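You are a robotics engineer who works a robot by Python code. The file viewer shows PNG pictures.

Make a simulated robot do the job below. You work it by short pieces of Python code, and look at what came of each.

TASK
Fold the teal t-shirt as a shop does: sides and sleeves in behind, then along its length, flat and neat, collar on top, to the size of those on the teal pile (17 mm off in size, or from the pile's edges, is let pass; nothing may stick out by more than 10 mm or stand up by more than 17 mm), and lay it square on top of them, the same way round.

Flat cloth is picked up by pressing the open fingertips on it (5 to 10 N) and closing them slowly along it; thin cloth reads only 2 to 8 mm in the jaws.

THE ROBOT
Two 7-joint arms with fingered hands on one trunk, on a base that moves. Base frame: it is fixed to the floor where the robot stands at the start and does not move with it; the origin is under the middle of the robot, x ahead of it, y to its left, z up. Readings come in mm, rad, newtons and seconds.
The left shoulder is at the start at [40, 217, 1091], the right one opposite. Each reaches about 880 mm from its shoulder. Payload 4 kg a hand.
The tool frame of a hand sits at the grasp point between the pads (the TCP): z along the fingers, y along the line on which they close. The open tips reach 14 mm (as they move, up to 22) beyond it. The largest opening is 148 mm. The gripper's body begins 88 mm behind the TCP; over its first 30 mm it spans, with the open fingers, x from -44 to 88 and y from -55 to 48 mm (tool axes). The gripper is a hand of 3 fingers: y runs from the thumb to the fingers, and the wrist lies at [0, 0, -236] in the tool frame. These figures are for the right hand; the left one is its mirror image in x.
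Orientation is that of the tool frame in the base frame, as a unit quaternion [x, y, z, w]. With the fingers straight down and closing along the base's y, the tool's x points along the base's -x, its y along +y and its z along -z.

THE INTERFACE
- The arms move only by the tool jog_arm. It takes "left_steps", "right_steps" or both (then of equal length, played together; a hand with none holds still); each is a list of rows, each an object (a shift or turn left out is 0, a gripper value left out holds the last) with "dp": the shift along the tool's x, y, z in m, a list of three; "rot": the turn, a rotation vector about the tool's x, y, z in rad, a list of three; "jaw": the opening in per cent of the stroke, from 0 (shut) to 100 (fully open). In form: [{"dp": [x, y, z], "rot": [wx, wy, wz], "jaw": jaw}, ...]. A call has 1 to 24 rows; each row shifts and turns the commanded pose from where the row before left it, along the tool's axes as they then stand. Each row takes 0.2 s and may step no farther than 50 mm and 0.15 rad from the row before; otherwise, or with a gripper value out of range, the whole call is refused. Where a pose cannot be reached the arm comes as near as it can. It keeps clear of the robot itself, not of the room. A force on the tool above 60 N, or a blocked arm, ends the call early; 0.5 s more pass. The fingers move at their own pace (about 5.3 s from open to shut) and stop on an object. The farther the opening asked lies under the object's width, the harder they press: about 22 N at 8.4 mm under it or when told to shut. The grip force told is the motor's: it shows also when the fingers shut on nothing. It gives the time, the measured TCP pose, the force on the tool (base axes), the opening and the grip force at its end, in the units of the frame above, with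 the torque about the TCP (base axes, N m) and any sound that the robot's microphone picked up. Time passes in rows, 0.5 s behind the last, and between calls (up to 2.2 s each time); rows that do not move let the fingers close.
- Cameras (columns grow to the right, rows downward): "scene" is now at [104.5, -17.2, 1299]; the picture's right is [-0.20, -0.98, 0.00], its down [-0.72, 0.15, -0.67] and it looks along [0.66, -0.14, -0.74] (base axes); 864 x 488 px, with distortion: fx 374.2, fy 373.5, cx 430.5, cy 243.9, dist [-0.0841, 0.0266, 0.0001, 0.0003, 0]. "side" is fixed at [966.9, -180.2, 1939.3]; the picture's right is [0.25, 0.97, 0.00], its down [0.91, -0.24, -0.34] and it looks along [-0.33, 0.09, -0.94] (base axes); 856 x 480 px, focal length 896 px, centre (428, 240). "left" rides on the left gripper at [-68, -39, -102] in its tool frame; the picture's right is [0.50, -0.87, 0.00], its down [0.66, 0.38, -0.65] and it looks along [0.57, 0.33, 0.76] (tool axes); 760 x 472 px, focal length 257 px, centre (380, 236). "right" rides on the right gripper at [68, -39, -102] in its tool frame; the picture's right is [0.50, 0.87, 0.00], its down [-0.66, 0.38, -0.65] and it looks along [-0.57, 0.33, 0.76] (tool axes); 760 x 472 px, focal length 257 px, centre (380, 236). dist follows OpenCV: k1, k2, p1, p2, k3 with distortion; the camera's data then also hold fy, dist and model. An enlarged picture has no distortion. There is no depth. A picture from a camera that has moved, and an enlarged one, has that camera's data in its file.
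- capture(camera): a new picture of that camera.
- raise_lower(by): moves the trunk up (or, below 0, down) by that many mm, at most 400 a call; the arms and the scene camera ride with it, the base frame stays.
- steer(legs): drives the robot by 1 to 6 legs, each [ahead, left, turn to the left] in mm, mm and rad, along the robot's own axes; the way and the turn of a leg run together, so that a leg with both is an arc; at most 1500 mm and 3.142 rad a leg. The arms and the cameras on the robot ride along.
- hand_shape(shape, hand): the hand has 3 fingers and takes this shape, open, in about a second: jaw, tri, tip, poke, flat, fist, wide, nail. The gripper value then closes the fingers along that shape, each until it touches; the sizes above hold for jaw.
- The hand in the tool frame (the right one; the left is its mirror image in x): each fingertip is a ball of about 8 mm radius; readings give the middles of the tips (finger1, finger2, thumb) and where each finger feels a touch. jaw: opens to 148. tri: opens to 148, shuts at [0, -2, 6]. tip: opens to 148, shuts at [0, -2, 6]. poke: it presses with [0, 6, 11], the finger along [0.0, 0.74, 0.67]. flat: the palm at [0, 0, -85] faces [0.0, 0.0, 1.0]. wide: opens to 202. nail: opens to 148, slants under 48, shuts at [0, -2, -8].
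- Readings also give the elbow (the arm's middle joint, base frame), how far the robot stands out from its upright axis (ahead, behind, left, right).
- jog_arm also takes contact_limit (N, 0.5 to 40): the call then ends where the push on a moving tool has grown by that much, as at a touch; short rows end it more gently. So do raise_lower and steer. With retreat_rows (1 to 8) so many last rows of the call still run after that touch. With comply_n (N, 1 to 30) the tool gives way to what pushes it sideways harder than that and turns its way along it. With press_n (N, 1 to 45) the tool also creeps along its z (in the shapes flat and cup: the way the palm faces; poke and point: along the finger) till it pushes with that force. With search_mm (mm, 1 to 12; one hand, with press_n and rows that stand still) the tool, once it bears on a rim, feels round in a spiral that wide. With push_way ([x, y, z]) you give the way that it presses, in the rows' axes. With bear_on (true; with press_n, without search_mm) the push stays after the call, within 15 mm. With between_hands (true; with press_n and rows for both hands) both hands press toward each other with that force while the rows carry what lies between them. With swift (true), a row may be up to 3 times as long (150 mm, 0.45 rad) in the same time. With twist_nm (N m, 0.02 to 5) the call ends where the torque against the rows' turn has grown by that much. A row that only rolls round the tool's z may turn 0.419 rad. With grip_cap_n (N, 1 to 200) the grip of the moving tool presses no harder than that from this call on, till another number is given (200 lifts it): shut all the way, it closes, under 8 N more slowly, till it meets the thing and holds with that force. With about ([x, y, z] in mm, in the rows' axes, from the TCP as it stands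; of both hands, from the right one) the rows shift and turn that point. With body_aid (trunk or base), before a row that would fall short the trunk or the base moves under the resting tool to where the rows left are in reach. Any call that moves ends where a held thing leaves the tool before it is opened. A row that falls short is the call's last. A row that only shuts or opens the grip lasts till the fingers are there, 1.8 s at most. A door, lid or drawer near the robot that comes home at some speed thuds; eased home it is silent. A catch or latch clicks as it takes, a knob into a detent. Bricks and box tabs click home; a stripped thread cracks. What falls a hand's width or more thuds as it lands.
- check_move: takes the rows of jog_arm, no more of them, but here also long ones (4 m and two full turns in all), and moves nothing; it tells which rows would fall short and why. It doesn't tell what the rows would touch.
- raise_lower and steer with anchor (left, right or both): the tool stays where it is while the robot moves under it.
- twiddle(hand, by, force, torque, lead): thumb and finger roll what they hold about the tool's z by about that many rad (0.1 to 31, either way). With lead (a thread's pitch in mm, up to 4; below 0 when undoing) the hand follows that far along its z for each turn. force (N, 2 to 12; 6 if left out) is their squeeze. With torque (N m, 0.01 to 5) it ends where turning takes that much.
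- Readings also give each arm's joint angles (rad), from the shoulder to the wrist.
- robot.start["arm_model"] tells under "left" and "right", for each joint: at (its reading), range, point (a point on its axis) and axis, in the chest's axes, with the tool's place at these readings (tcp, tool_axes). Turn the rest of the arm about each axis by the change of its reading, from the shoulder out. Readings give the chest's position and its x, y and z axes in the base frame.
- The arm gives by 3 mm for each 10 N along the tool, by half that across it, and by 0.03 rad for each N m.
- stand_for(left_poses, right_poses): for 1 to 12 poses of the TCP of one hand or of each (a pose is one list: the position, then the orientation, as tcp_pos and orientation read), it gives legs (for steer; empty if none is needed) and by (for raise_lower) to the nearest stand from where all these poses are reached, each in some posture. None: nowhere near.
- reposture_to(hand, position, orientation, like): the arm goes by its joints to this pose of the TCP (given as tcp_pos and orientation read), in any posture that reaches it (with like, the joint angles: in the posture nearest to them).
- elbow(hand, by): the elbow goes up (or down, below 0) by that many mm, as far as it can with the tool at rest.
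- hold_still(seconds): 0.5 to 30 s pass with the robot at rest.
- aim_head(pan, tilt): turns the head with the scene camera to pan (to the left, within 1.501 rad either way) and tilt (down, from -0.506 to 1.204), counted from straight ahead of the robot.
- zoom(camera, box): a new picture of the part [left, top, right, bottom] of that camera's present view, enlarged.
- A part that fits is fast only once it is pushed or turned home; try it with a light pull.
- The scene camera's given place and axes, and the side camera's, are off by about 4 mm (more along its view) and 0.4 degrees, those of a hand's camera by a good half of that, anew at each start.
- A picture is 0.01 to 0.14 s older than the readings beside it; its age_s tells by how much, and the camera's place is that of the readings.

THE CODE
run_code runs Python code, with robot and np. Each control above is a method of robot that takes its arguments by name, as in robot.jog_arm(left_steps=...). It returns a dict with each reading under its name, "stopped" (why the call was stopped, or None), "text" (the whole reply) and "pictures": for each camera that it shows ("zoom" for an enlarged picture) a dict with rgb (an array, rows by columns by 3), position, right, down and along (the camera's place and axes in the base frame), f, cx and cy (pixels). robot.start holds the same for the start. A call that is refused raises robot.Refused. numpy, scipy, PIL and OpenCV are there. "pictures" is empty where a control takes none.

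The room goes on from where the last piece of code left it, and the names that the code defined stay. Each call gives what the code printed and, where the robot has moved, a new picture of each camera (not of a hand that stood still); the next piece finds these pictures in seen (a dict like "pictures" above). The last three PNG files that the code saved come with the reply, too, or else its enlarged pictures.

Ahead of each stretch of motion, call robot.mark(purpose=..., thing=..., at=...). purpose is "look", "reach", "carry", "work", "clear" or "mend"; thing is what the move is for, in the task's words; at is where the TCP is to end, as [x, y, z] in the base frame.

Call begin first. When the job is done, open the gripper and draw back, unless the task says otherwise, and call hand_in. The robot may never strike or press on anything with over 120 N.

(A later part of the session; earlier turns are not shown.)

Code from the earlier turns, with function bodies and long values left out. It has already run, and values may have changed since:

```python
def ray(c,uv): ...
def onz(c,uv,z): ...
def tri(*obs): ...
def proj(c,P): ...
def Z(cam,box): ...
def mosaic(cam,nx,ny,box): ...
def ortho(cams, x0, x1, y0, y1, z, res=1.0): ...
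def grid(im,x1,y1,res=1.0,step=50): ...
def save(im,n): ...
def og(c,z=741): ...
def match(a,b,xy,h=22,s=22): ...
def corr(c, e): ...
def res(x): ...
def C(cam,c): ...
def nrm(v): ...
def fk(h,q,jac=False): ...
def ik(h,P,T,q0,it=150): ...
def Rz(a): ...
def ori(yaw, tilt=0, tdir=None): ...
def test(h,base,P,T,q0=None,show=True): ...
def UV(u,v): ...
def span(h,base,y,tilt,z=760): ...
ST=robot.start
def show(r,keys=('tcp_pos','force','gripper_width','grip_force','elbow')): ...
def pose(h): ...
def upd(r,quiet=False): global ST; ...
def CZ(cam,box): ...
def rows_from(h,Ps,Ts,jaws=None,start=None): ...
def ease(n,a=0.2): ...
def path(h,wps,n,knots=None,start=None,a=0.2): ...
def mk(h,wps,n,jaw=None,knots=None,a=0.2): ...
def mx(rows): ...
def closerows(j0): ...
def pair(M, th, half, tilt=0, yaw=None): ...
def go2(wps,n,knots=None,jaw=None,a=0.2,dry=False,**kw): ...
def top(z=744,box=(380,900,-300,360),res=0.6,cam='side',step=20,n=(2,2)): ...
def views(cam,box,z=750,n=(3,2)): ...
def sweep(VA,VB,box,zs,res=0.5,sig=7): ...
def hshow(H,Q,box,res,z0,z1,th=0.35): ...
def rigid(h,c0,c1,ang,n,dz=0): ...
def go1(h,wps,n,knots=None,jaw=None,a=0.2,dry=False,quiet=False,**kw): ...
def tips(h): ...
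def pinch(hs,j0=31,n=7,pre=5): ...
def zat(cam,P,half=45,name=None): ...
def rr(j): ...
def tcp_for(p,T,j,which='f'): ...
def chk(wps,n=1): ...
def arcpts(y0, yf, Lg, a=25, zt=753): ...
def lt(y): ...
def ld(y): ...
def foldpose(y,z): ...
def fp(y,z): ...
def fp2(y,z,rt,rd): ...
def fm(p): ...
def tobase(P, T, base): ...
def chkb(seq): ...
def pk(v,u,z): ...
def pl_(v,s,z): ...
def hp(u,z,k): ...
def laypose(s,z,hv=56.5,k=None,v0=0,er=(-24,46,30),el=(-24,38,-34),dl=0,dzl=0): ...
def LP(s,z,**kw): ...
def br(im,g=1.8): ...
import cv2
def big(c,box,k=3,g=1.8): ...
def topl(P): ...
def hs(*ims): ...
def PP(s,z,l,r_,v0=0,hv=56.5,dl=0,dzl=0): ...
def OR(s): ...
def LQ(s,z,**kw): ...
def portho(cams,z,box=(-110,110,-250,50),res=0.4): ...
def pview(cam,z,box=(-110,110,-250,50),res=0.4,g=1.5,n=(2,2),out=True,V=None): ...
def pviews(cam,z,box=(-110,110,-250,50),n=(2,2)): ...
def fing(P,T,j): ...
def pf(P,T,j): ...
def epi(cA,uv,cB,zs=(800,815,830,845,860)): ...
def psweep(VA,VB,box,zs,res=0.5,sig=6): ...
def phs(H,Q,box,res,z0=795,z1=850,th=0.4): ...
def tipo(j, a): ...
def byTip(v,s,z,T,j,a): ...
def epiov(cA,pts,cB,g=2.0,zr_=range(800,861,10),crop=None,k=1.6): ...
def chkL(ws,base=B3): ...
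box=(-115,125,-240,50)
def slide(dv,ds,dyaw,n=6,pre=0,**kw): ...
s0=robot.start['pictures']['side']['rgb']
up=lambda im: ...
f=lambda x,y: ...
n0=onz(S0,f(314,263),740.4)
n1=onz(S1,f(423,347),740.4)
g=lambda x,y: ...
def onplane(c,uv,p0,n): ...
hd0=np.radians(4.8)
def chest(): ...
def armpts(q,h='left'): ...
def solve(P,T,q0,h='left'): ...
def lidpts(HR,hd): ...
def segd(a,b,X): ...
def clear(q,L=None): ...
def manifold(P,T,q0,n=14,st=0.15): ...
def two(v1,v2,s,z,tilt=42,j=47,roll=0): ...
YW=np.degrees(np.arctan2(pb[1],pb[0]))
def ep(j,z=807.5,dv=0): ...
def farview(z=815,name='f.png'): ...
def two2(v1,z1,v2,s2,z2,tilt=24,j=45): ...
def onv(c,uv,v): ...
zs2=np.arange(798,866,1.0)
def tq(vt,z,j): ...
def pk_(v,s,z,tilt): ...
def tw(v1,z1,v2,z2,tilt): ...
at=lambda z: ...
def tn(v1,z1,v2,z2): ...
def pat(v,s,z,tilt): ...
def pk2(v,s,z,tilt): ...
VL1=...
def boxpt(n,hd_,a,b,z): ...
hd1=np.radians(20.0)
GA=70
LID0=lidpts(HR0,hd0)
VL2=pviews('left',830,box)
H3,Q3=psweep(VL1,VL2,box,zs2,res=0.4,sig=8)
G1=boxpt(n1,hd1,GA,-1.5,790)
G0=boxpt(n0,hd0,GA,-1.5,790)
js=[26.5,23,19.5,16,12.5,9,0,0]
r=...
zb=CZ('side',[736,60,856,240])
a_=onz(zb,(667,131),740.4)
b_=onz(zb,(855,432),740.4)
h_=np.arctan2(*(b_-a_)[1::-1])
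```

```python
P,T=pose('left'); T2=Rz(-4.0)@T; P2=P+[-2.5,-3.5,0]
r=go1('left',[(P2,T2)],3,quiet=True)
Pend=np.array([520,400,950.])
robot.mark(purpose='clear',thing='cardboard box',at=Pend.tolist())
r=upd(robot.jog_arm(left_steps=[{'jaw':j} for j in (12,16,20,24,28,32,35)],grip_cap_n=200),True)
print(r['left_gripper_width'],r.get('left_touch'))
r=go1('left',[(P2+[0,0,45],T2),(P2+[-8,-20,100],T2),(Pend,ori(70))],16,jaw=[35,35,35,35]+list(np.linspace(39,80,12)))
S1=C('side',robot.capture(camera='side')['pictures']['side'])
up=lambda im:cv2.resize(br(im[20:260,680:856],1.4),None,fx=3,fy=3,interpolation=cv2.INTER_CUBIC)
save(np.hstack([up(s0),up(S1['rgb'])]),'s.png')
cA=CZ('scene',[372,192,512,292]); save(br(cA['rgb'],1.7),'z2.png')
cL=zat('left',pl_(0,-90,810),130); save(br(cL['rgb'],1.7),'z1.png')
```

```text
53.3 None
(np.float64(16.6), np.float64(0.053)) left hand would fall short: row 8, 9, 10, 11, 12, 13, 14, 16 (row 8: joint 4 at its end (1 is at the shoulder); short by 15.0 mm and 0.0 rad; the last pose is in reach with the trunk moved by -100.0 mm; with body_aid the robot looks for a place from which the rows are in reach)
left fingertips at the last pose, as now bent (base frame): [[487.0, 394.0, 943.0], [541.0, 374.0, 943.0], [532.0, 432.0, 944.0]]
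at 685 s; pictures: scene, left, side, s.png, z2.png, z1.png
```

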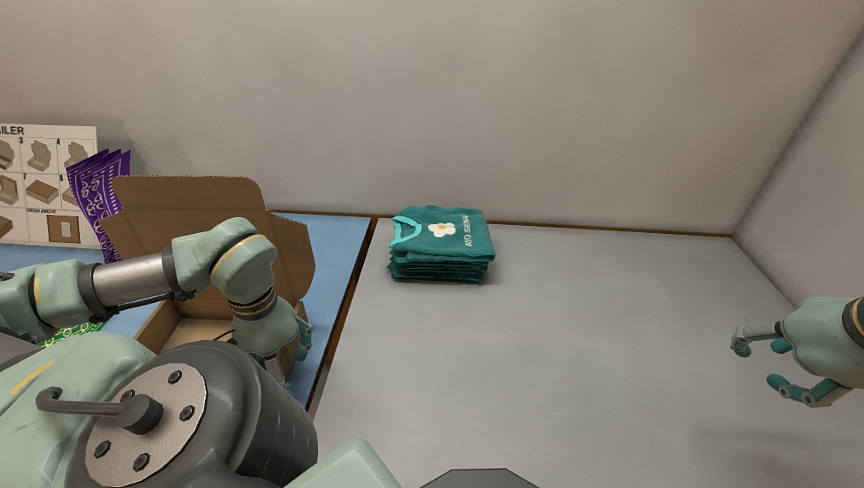

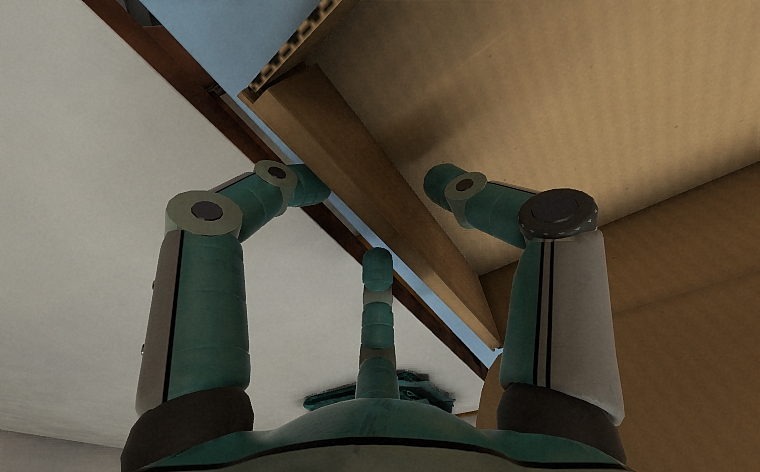

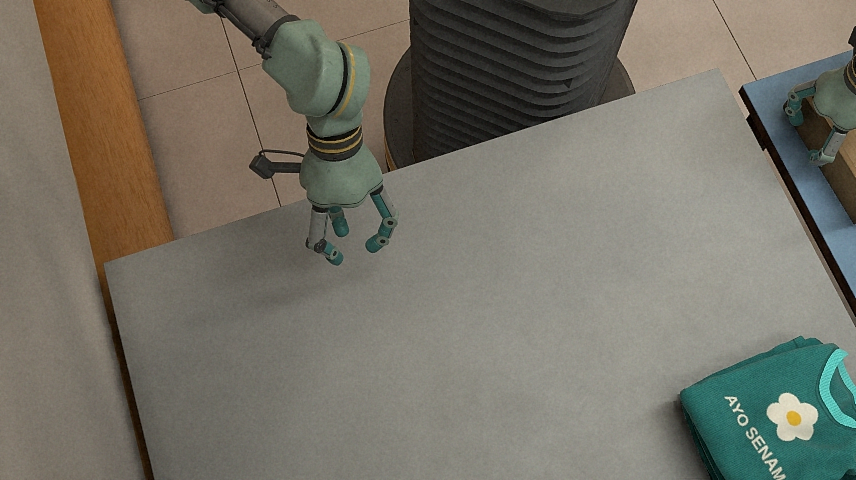

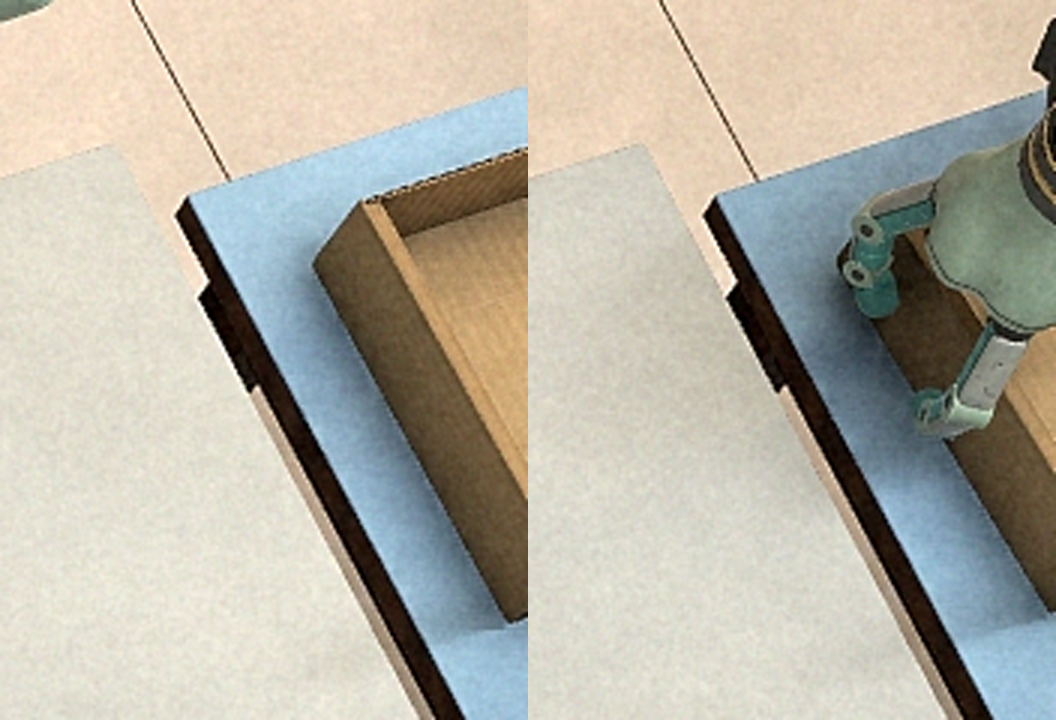

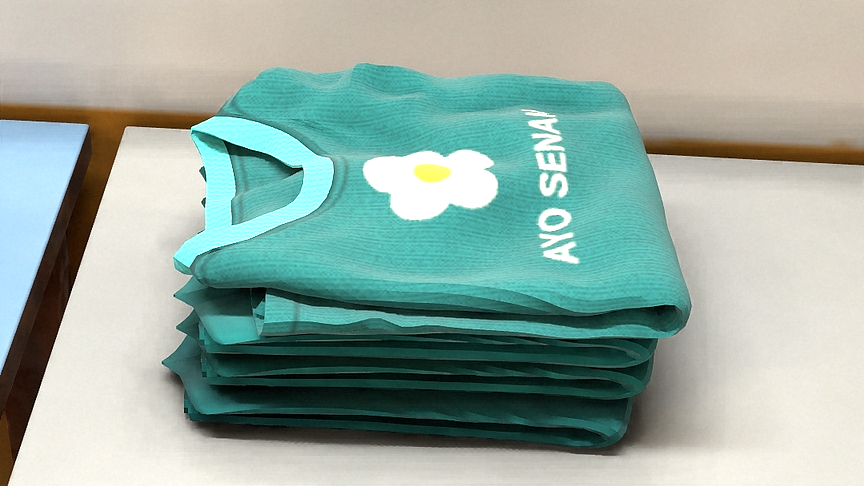

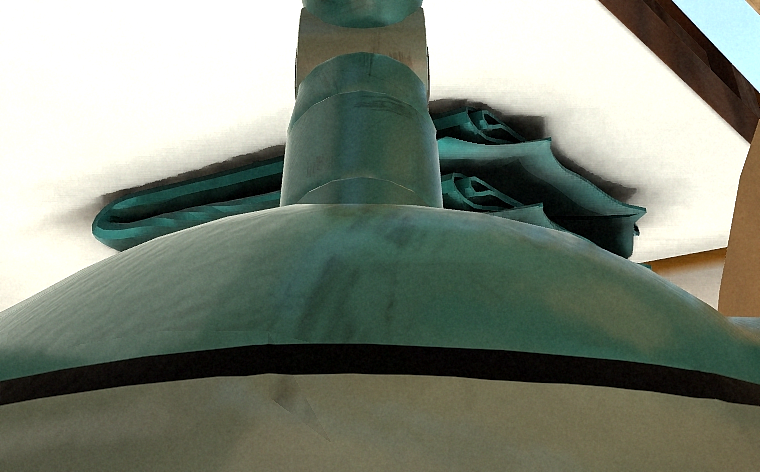

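```python
P2,T2=pose('left'); Pend=np.array([625,320,905.])
wps=[(P2+[4,2,45],T2),(P2+[28,-25,80],T2),(np.array([600,420,895.]),ori(80)),(Pend,ori(65))]
pp,tt=path('left',wps,16,None,a=0.2); q=np.array(ST['left_joint angles']); o=[]
for p,t in zip(pp,tt):
    q,e,_=solve(p,t,q); o.append((round(clear(q,LID0)),round(e),round(q[3],2)))
print(o)
if min(x[0] for x in o)>=108:
    robot.mark(purpose='clear',thing='cardboard box',at=Pend.tolist())
    r=go1('left',wps,16,jaw=[35]*5+list(np.linspace(39,76,11)))
    S1=C('side',robot.capture(camera='side')['pictures']['side'])
    save(np.hstack([up(s0),up(S1['rgb'])]),'s.png')
    cA=CZ('scene',[372,192,512,292]); save(br(cA['rgb'],1.7),'z2.png')
```

```text
[(143, 0, np.float64(2.46)), (141, 1, np.float64(2.46)), (139, 2, np.float64(2.46)), (135, 1, np.float64(2.46)), (126, 0, np.float64(2.45)), (117, 0, np.float64(2.44)), (109, 0, np.float64(2.43)), (102, 0, np.float64(2.42)), (99, 0, np.float64(2.4)), (101, 0, np.float64(2.39)), (107, 0, np.float64(2.38)), (116, 0, np.float64(2.36)), (115, 0, np.float64(2.34)), (109, 0, np.float64(2.33)), (102, 0, np.float64(2.32)), (99, 0, np.float64(2.31))]
at 685 s; pictures: none, as the robot has not moved
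```

```python
robot.mark(purpose='clear',thing='cardboard box',at=(P2+[0,0,160]).tolist())
r=upd(robot.raise_lower(by=160))
S1=C('side',robot.capture(camera='side')['pictures']['side'])
save(np.hstack([up(s0),up(S1['rgb'])]),'s.png')
cA=zat('scene',pl_(0,-90,795),115); save(br(cA['rgb'],1.7),'z2.png')
VA=pviews('scene',825,box); VB=pviews('side',825,box)
H1,Q1=psweep(VA,VB,box,zs2,res=0.4,sig=8)
save(np.hstack([pview('side',818,box=box,V=VB),phs(H1,Q1,box,0.4)]),'l.png')
print(r.get('left_touch'),r['left_gripper_width'],r['right_gripper_width'])
```

```text
t 687.8 stopped None
  left tcp_pos=[543.0, 508.3, 948.6] force=[0.4, 0.0, 0.3] gripper_width=53.6 grip_force=0.0 elbow=[356.0, 720.0, 1201.0] q [1.79, 2.22, -1.95, 2.46, -2.41, 1.87, 1.96]
  right tcp_pos=[584.1, -177.1, 1073.9] force=[0.0, -0.8, -1.0] gripper_width=36.3 grip_force=0.0 elbow=[228.0, -278.0, 1293.0] q [1.69, 0.38, -1.64, 1.62, -2.18, 1.44, 1.04]
  base [136.4, 219.5, -0.697] chest [141.2, 218.9, 1253.7] out [650.0, 280.0, 600.0, 390.0]
None 53.6 36.3
at 688 s; pictures: scene, right, left, side, s.png, z2.png, l.png
```

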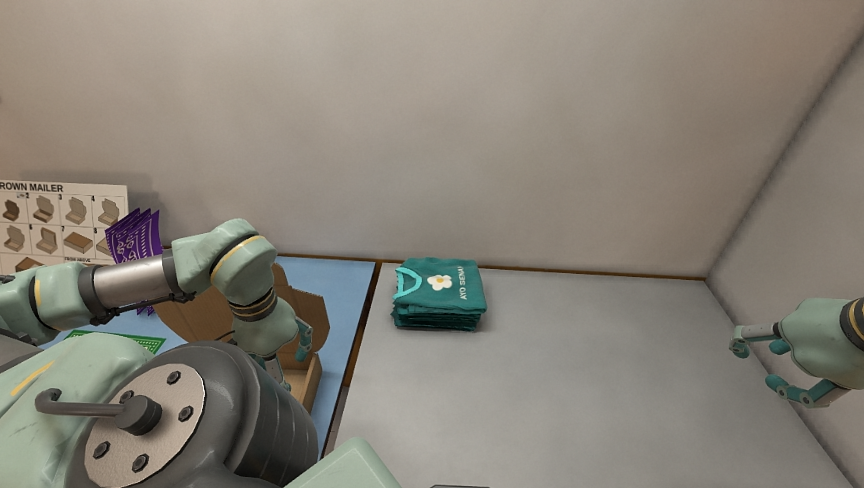

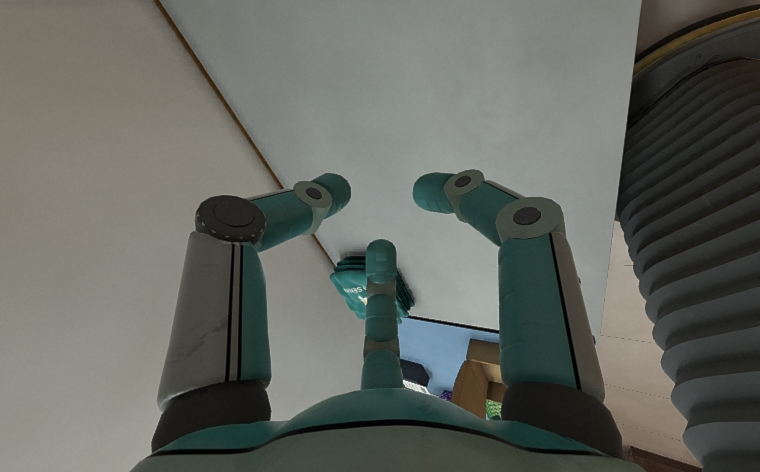

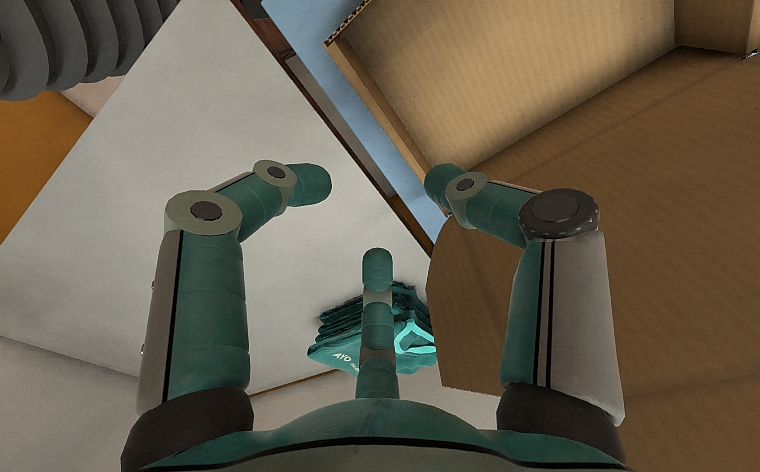

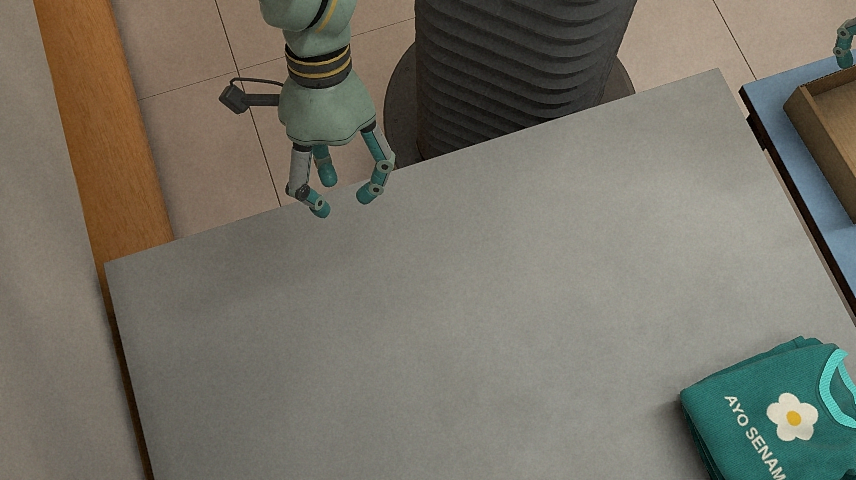

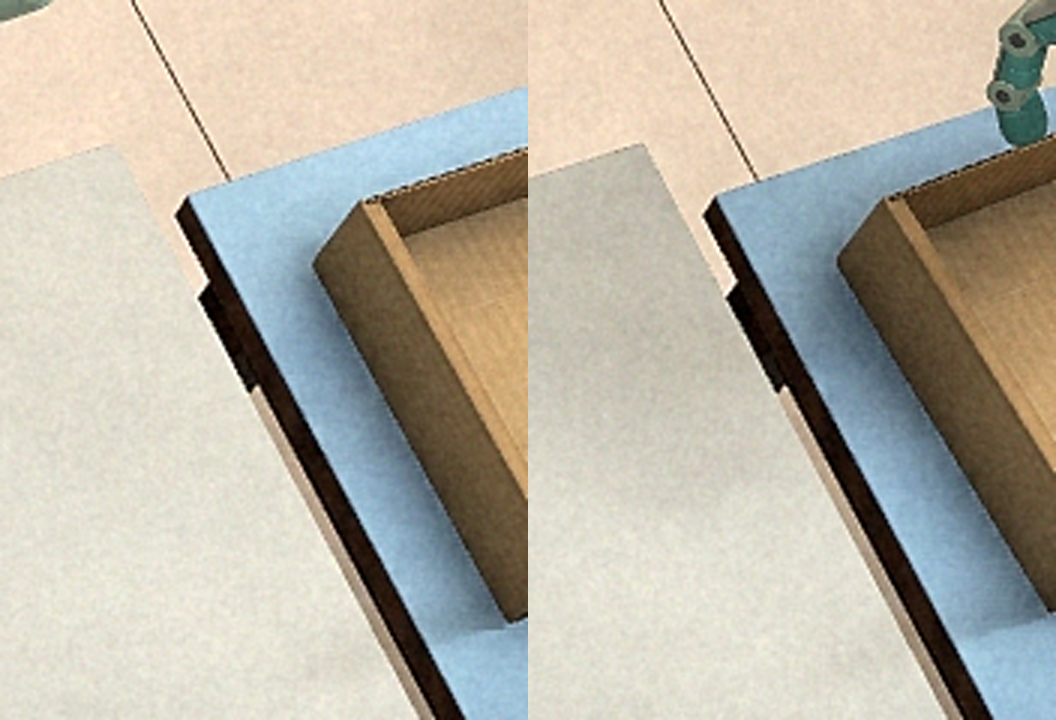

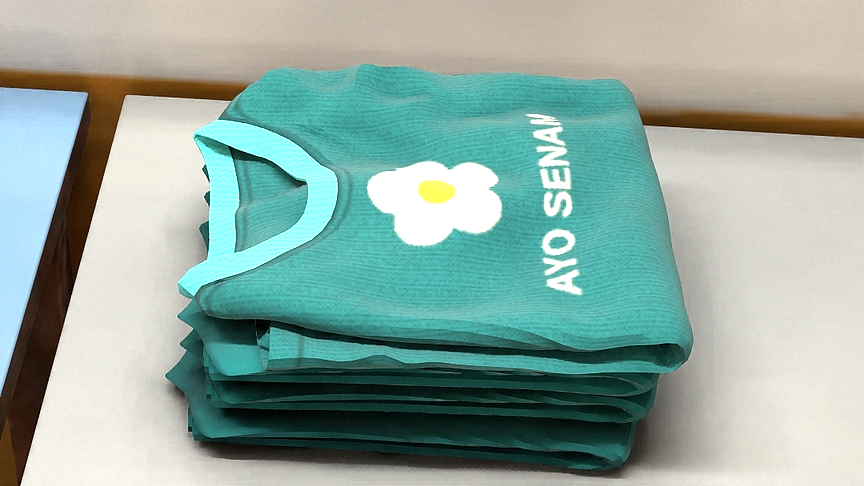

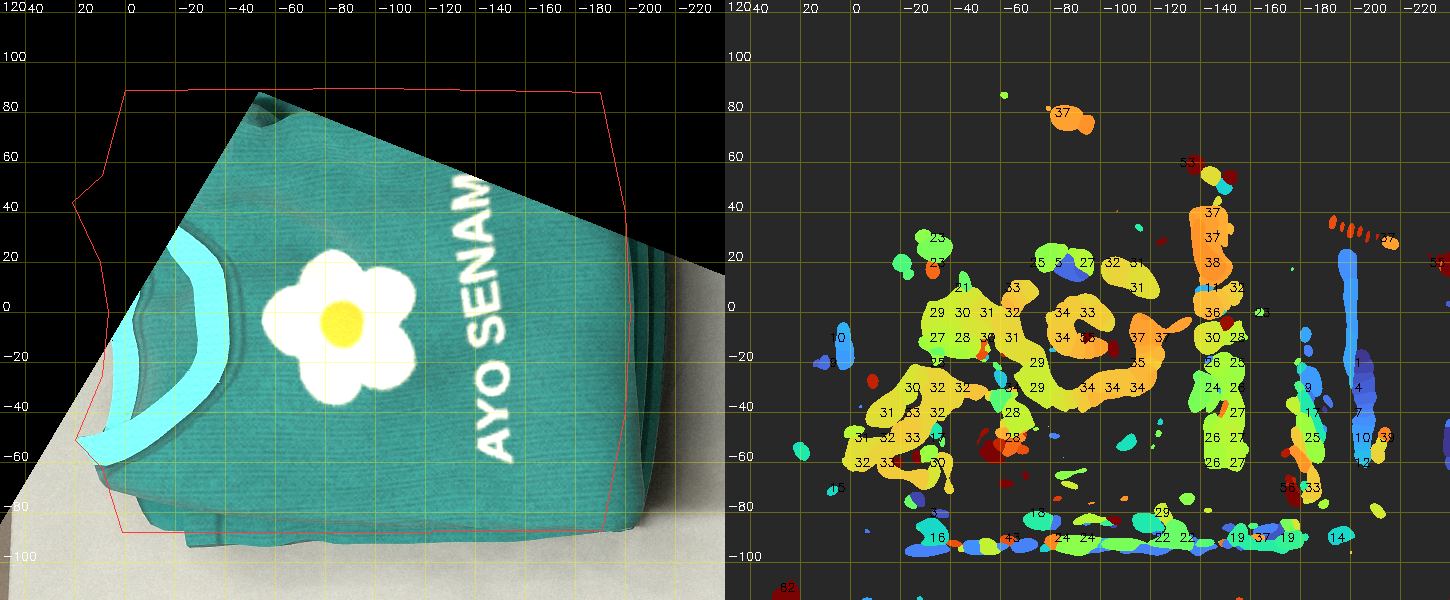

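Request:
hand_in()

```text
Handed in.
```

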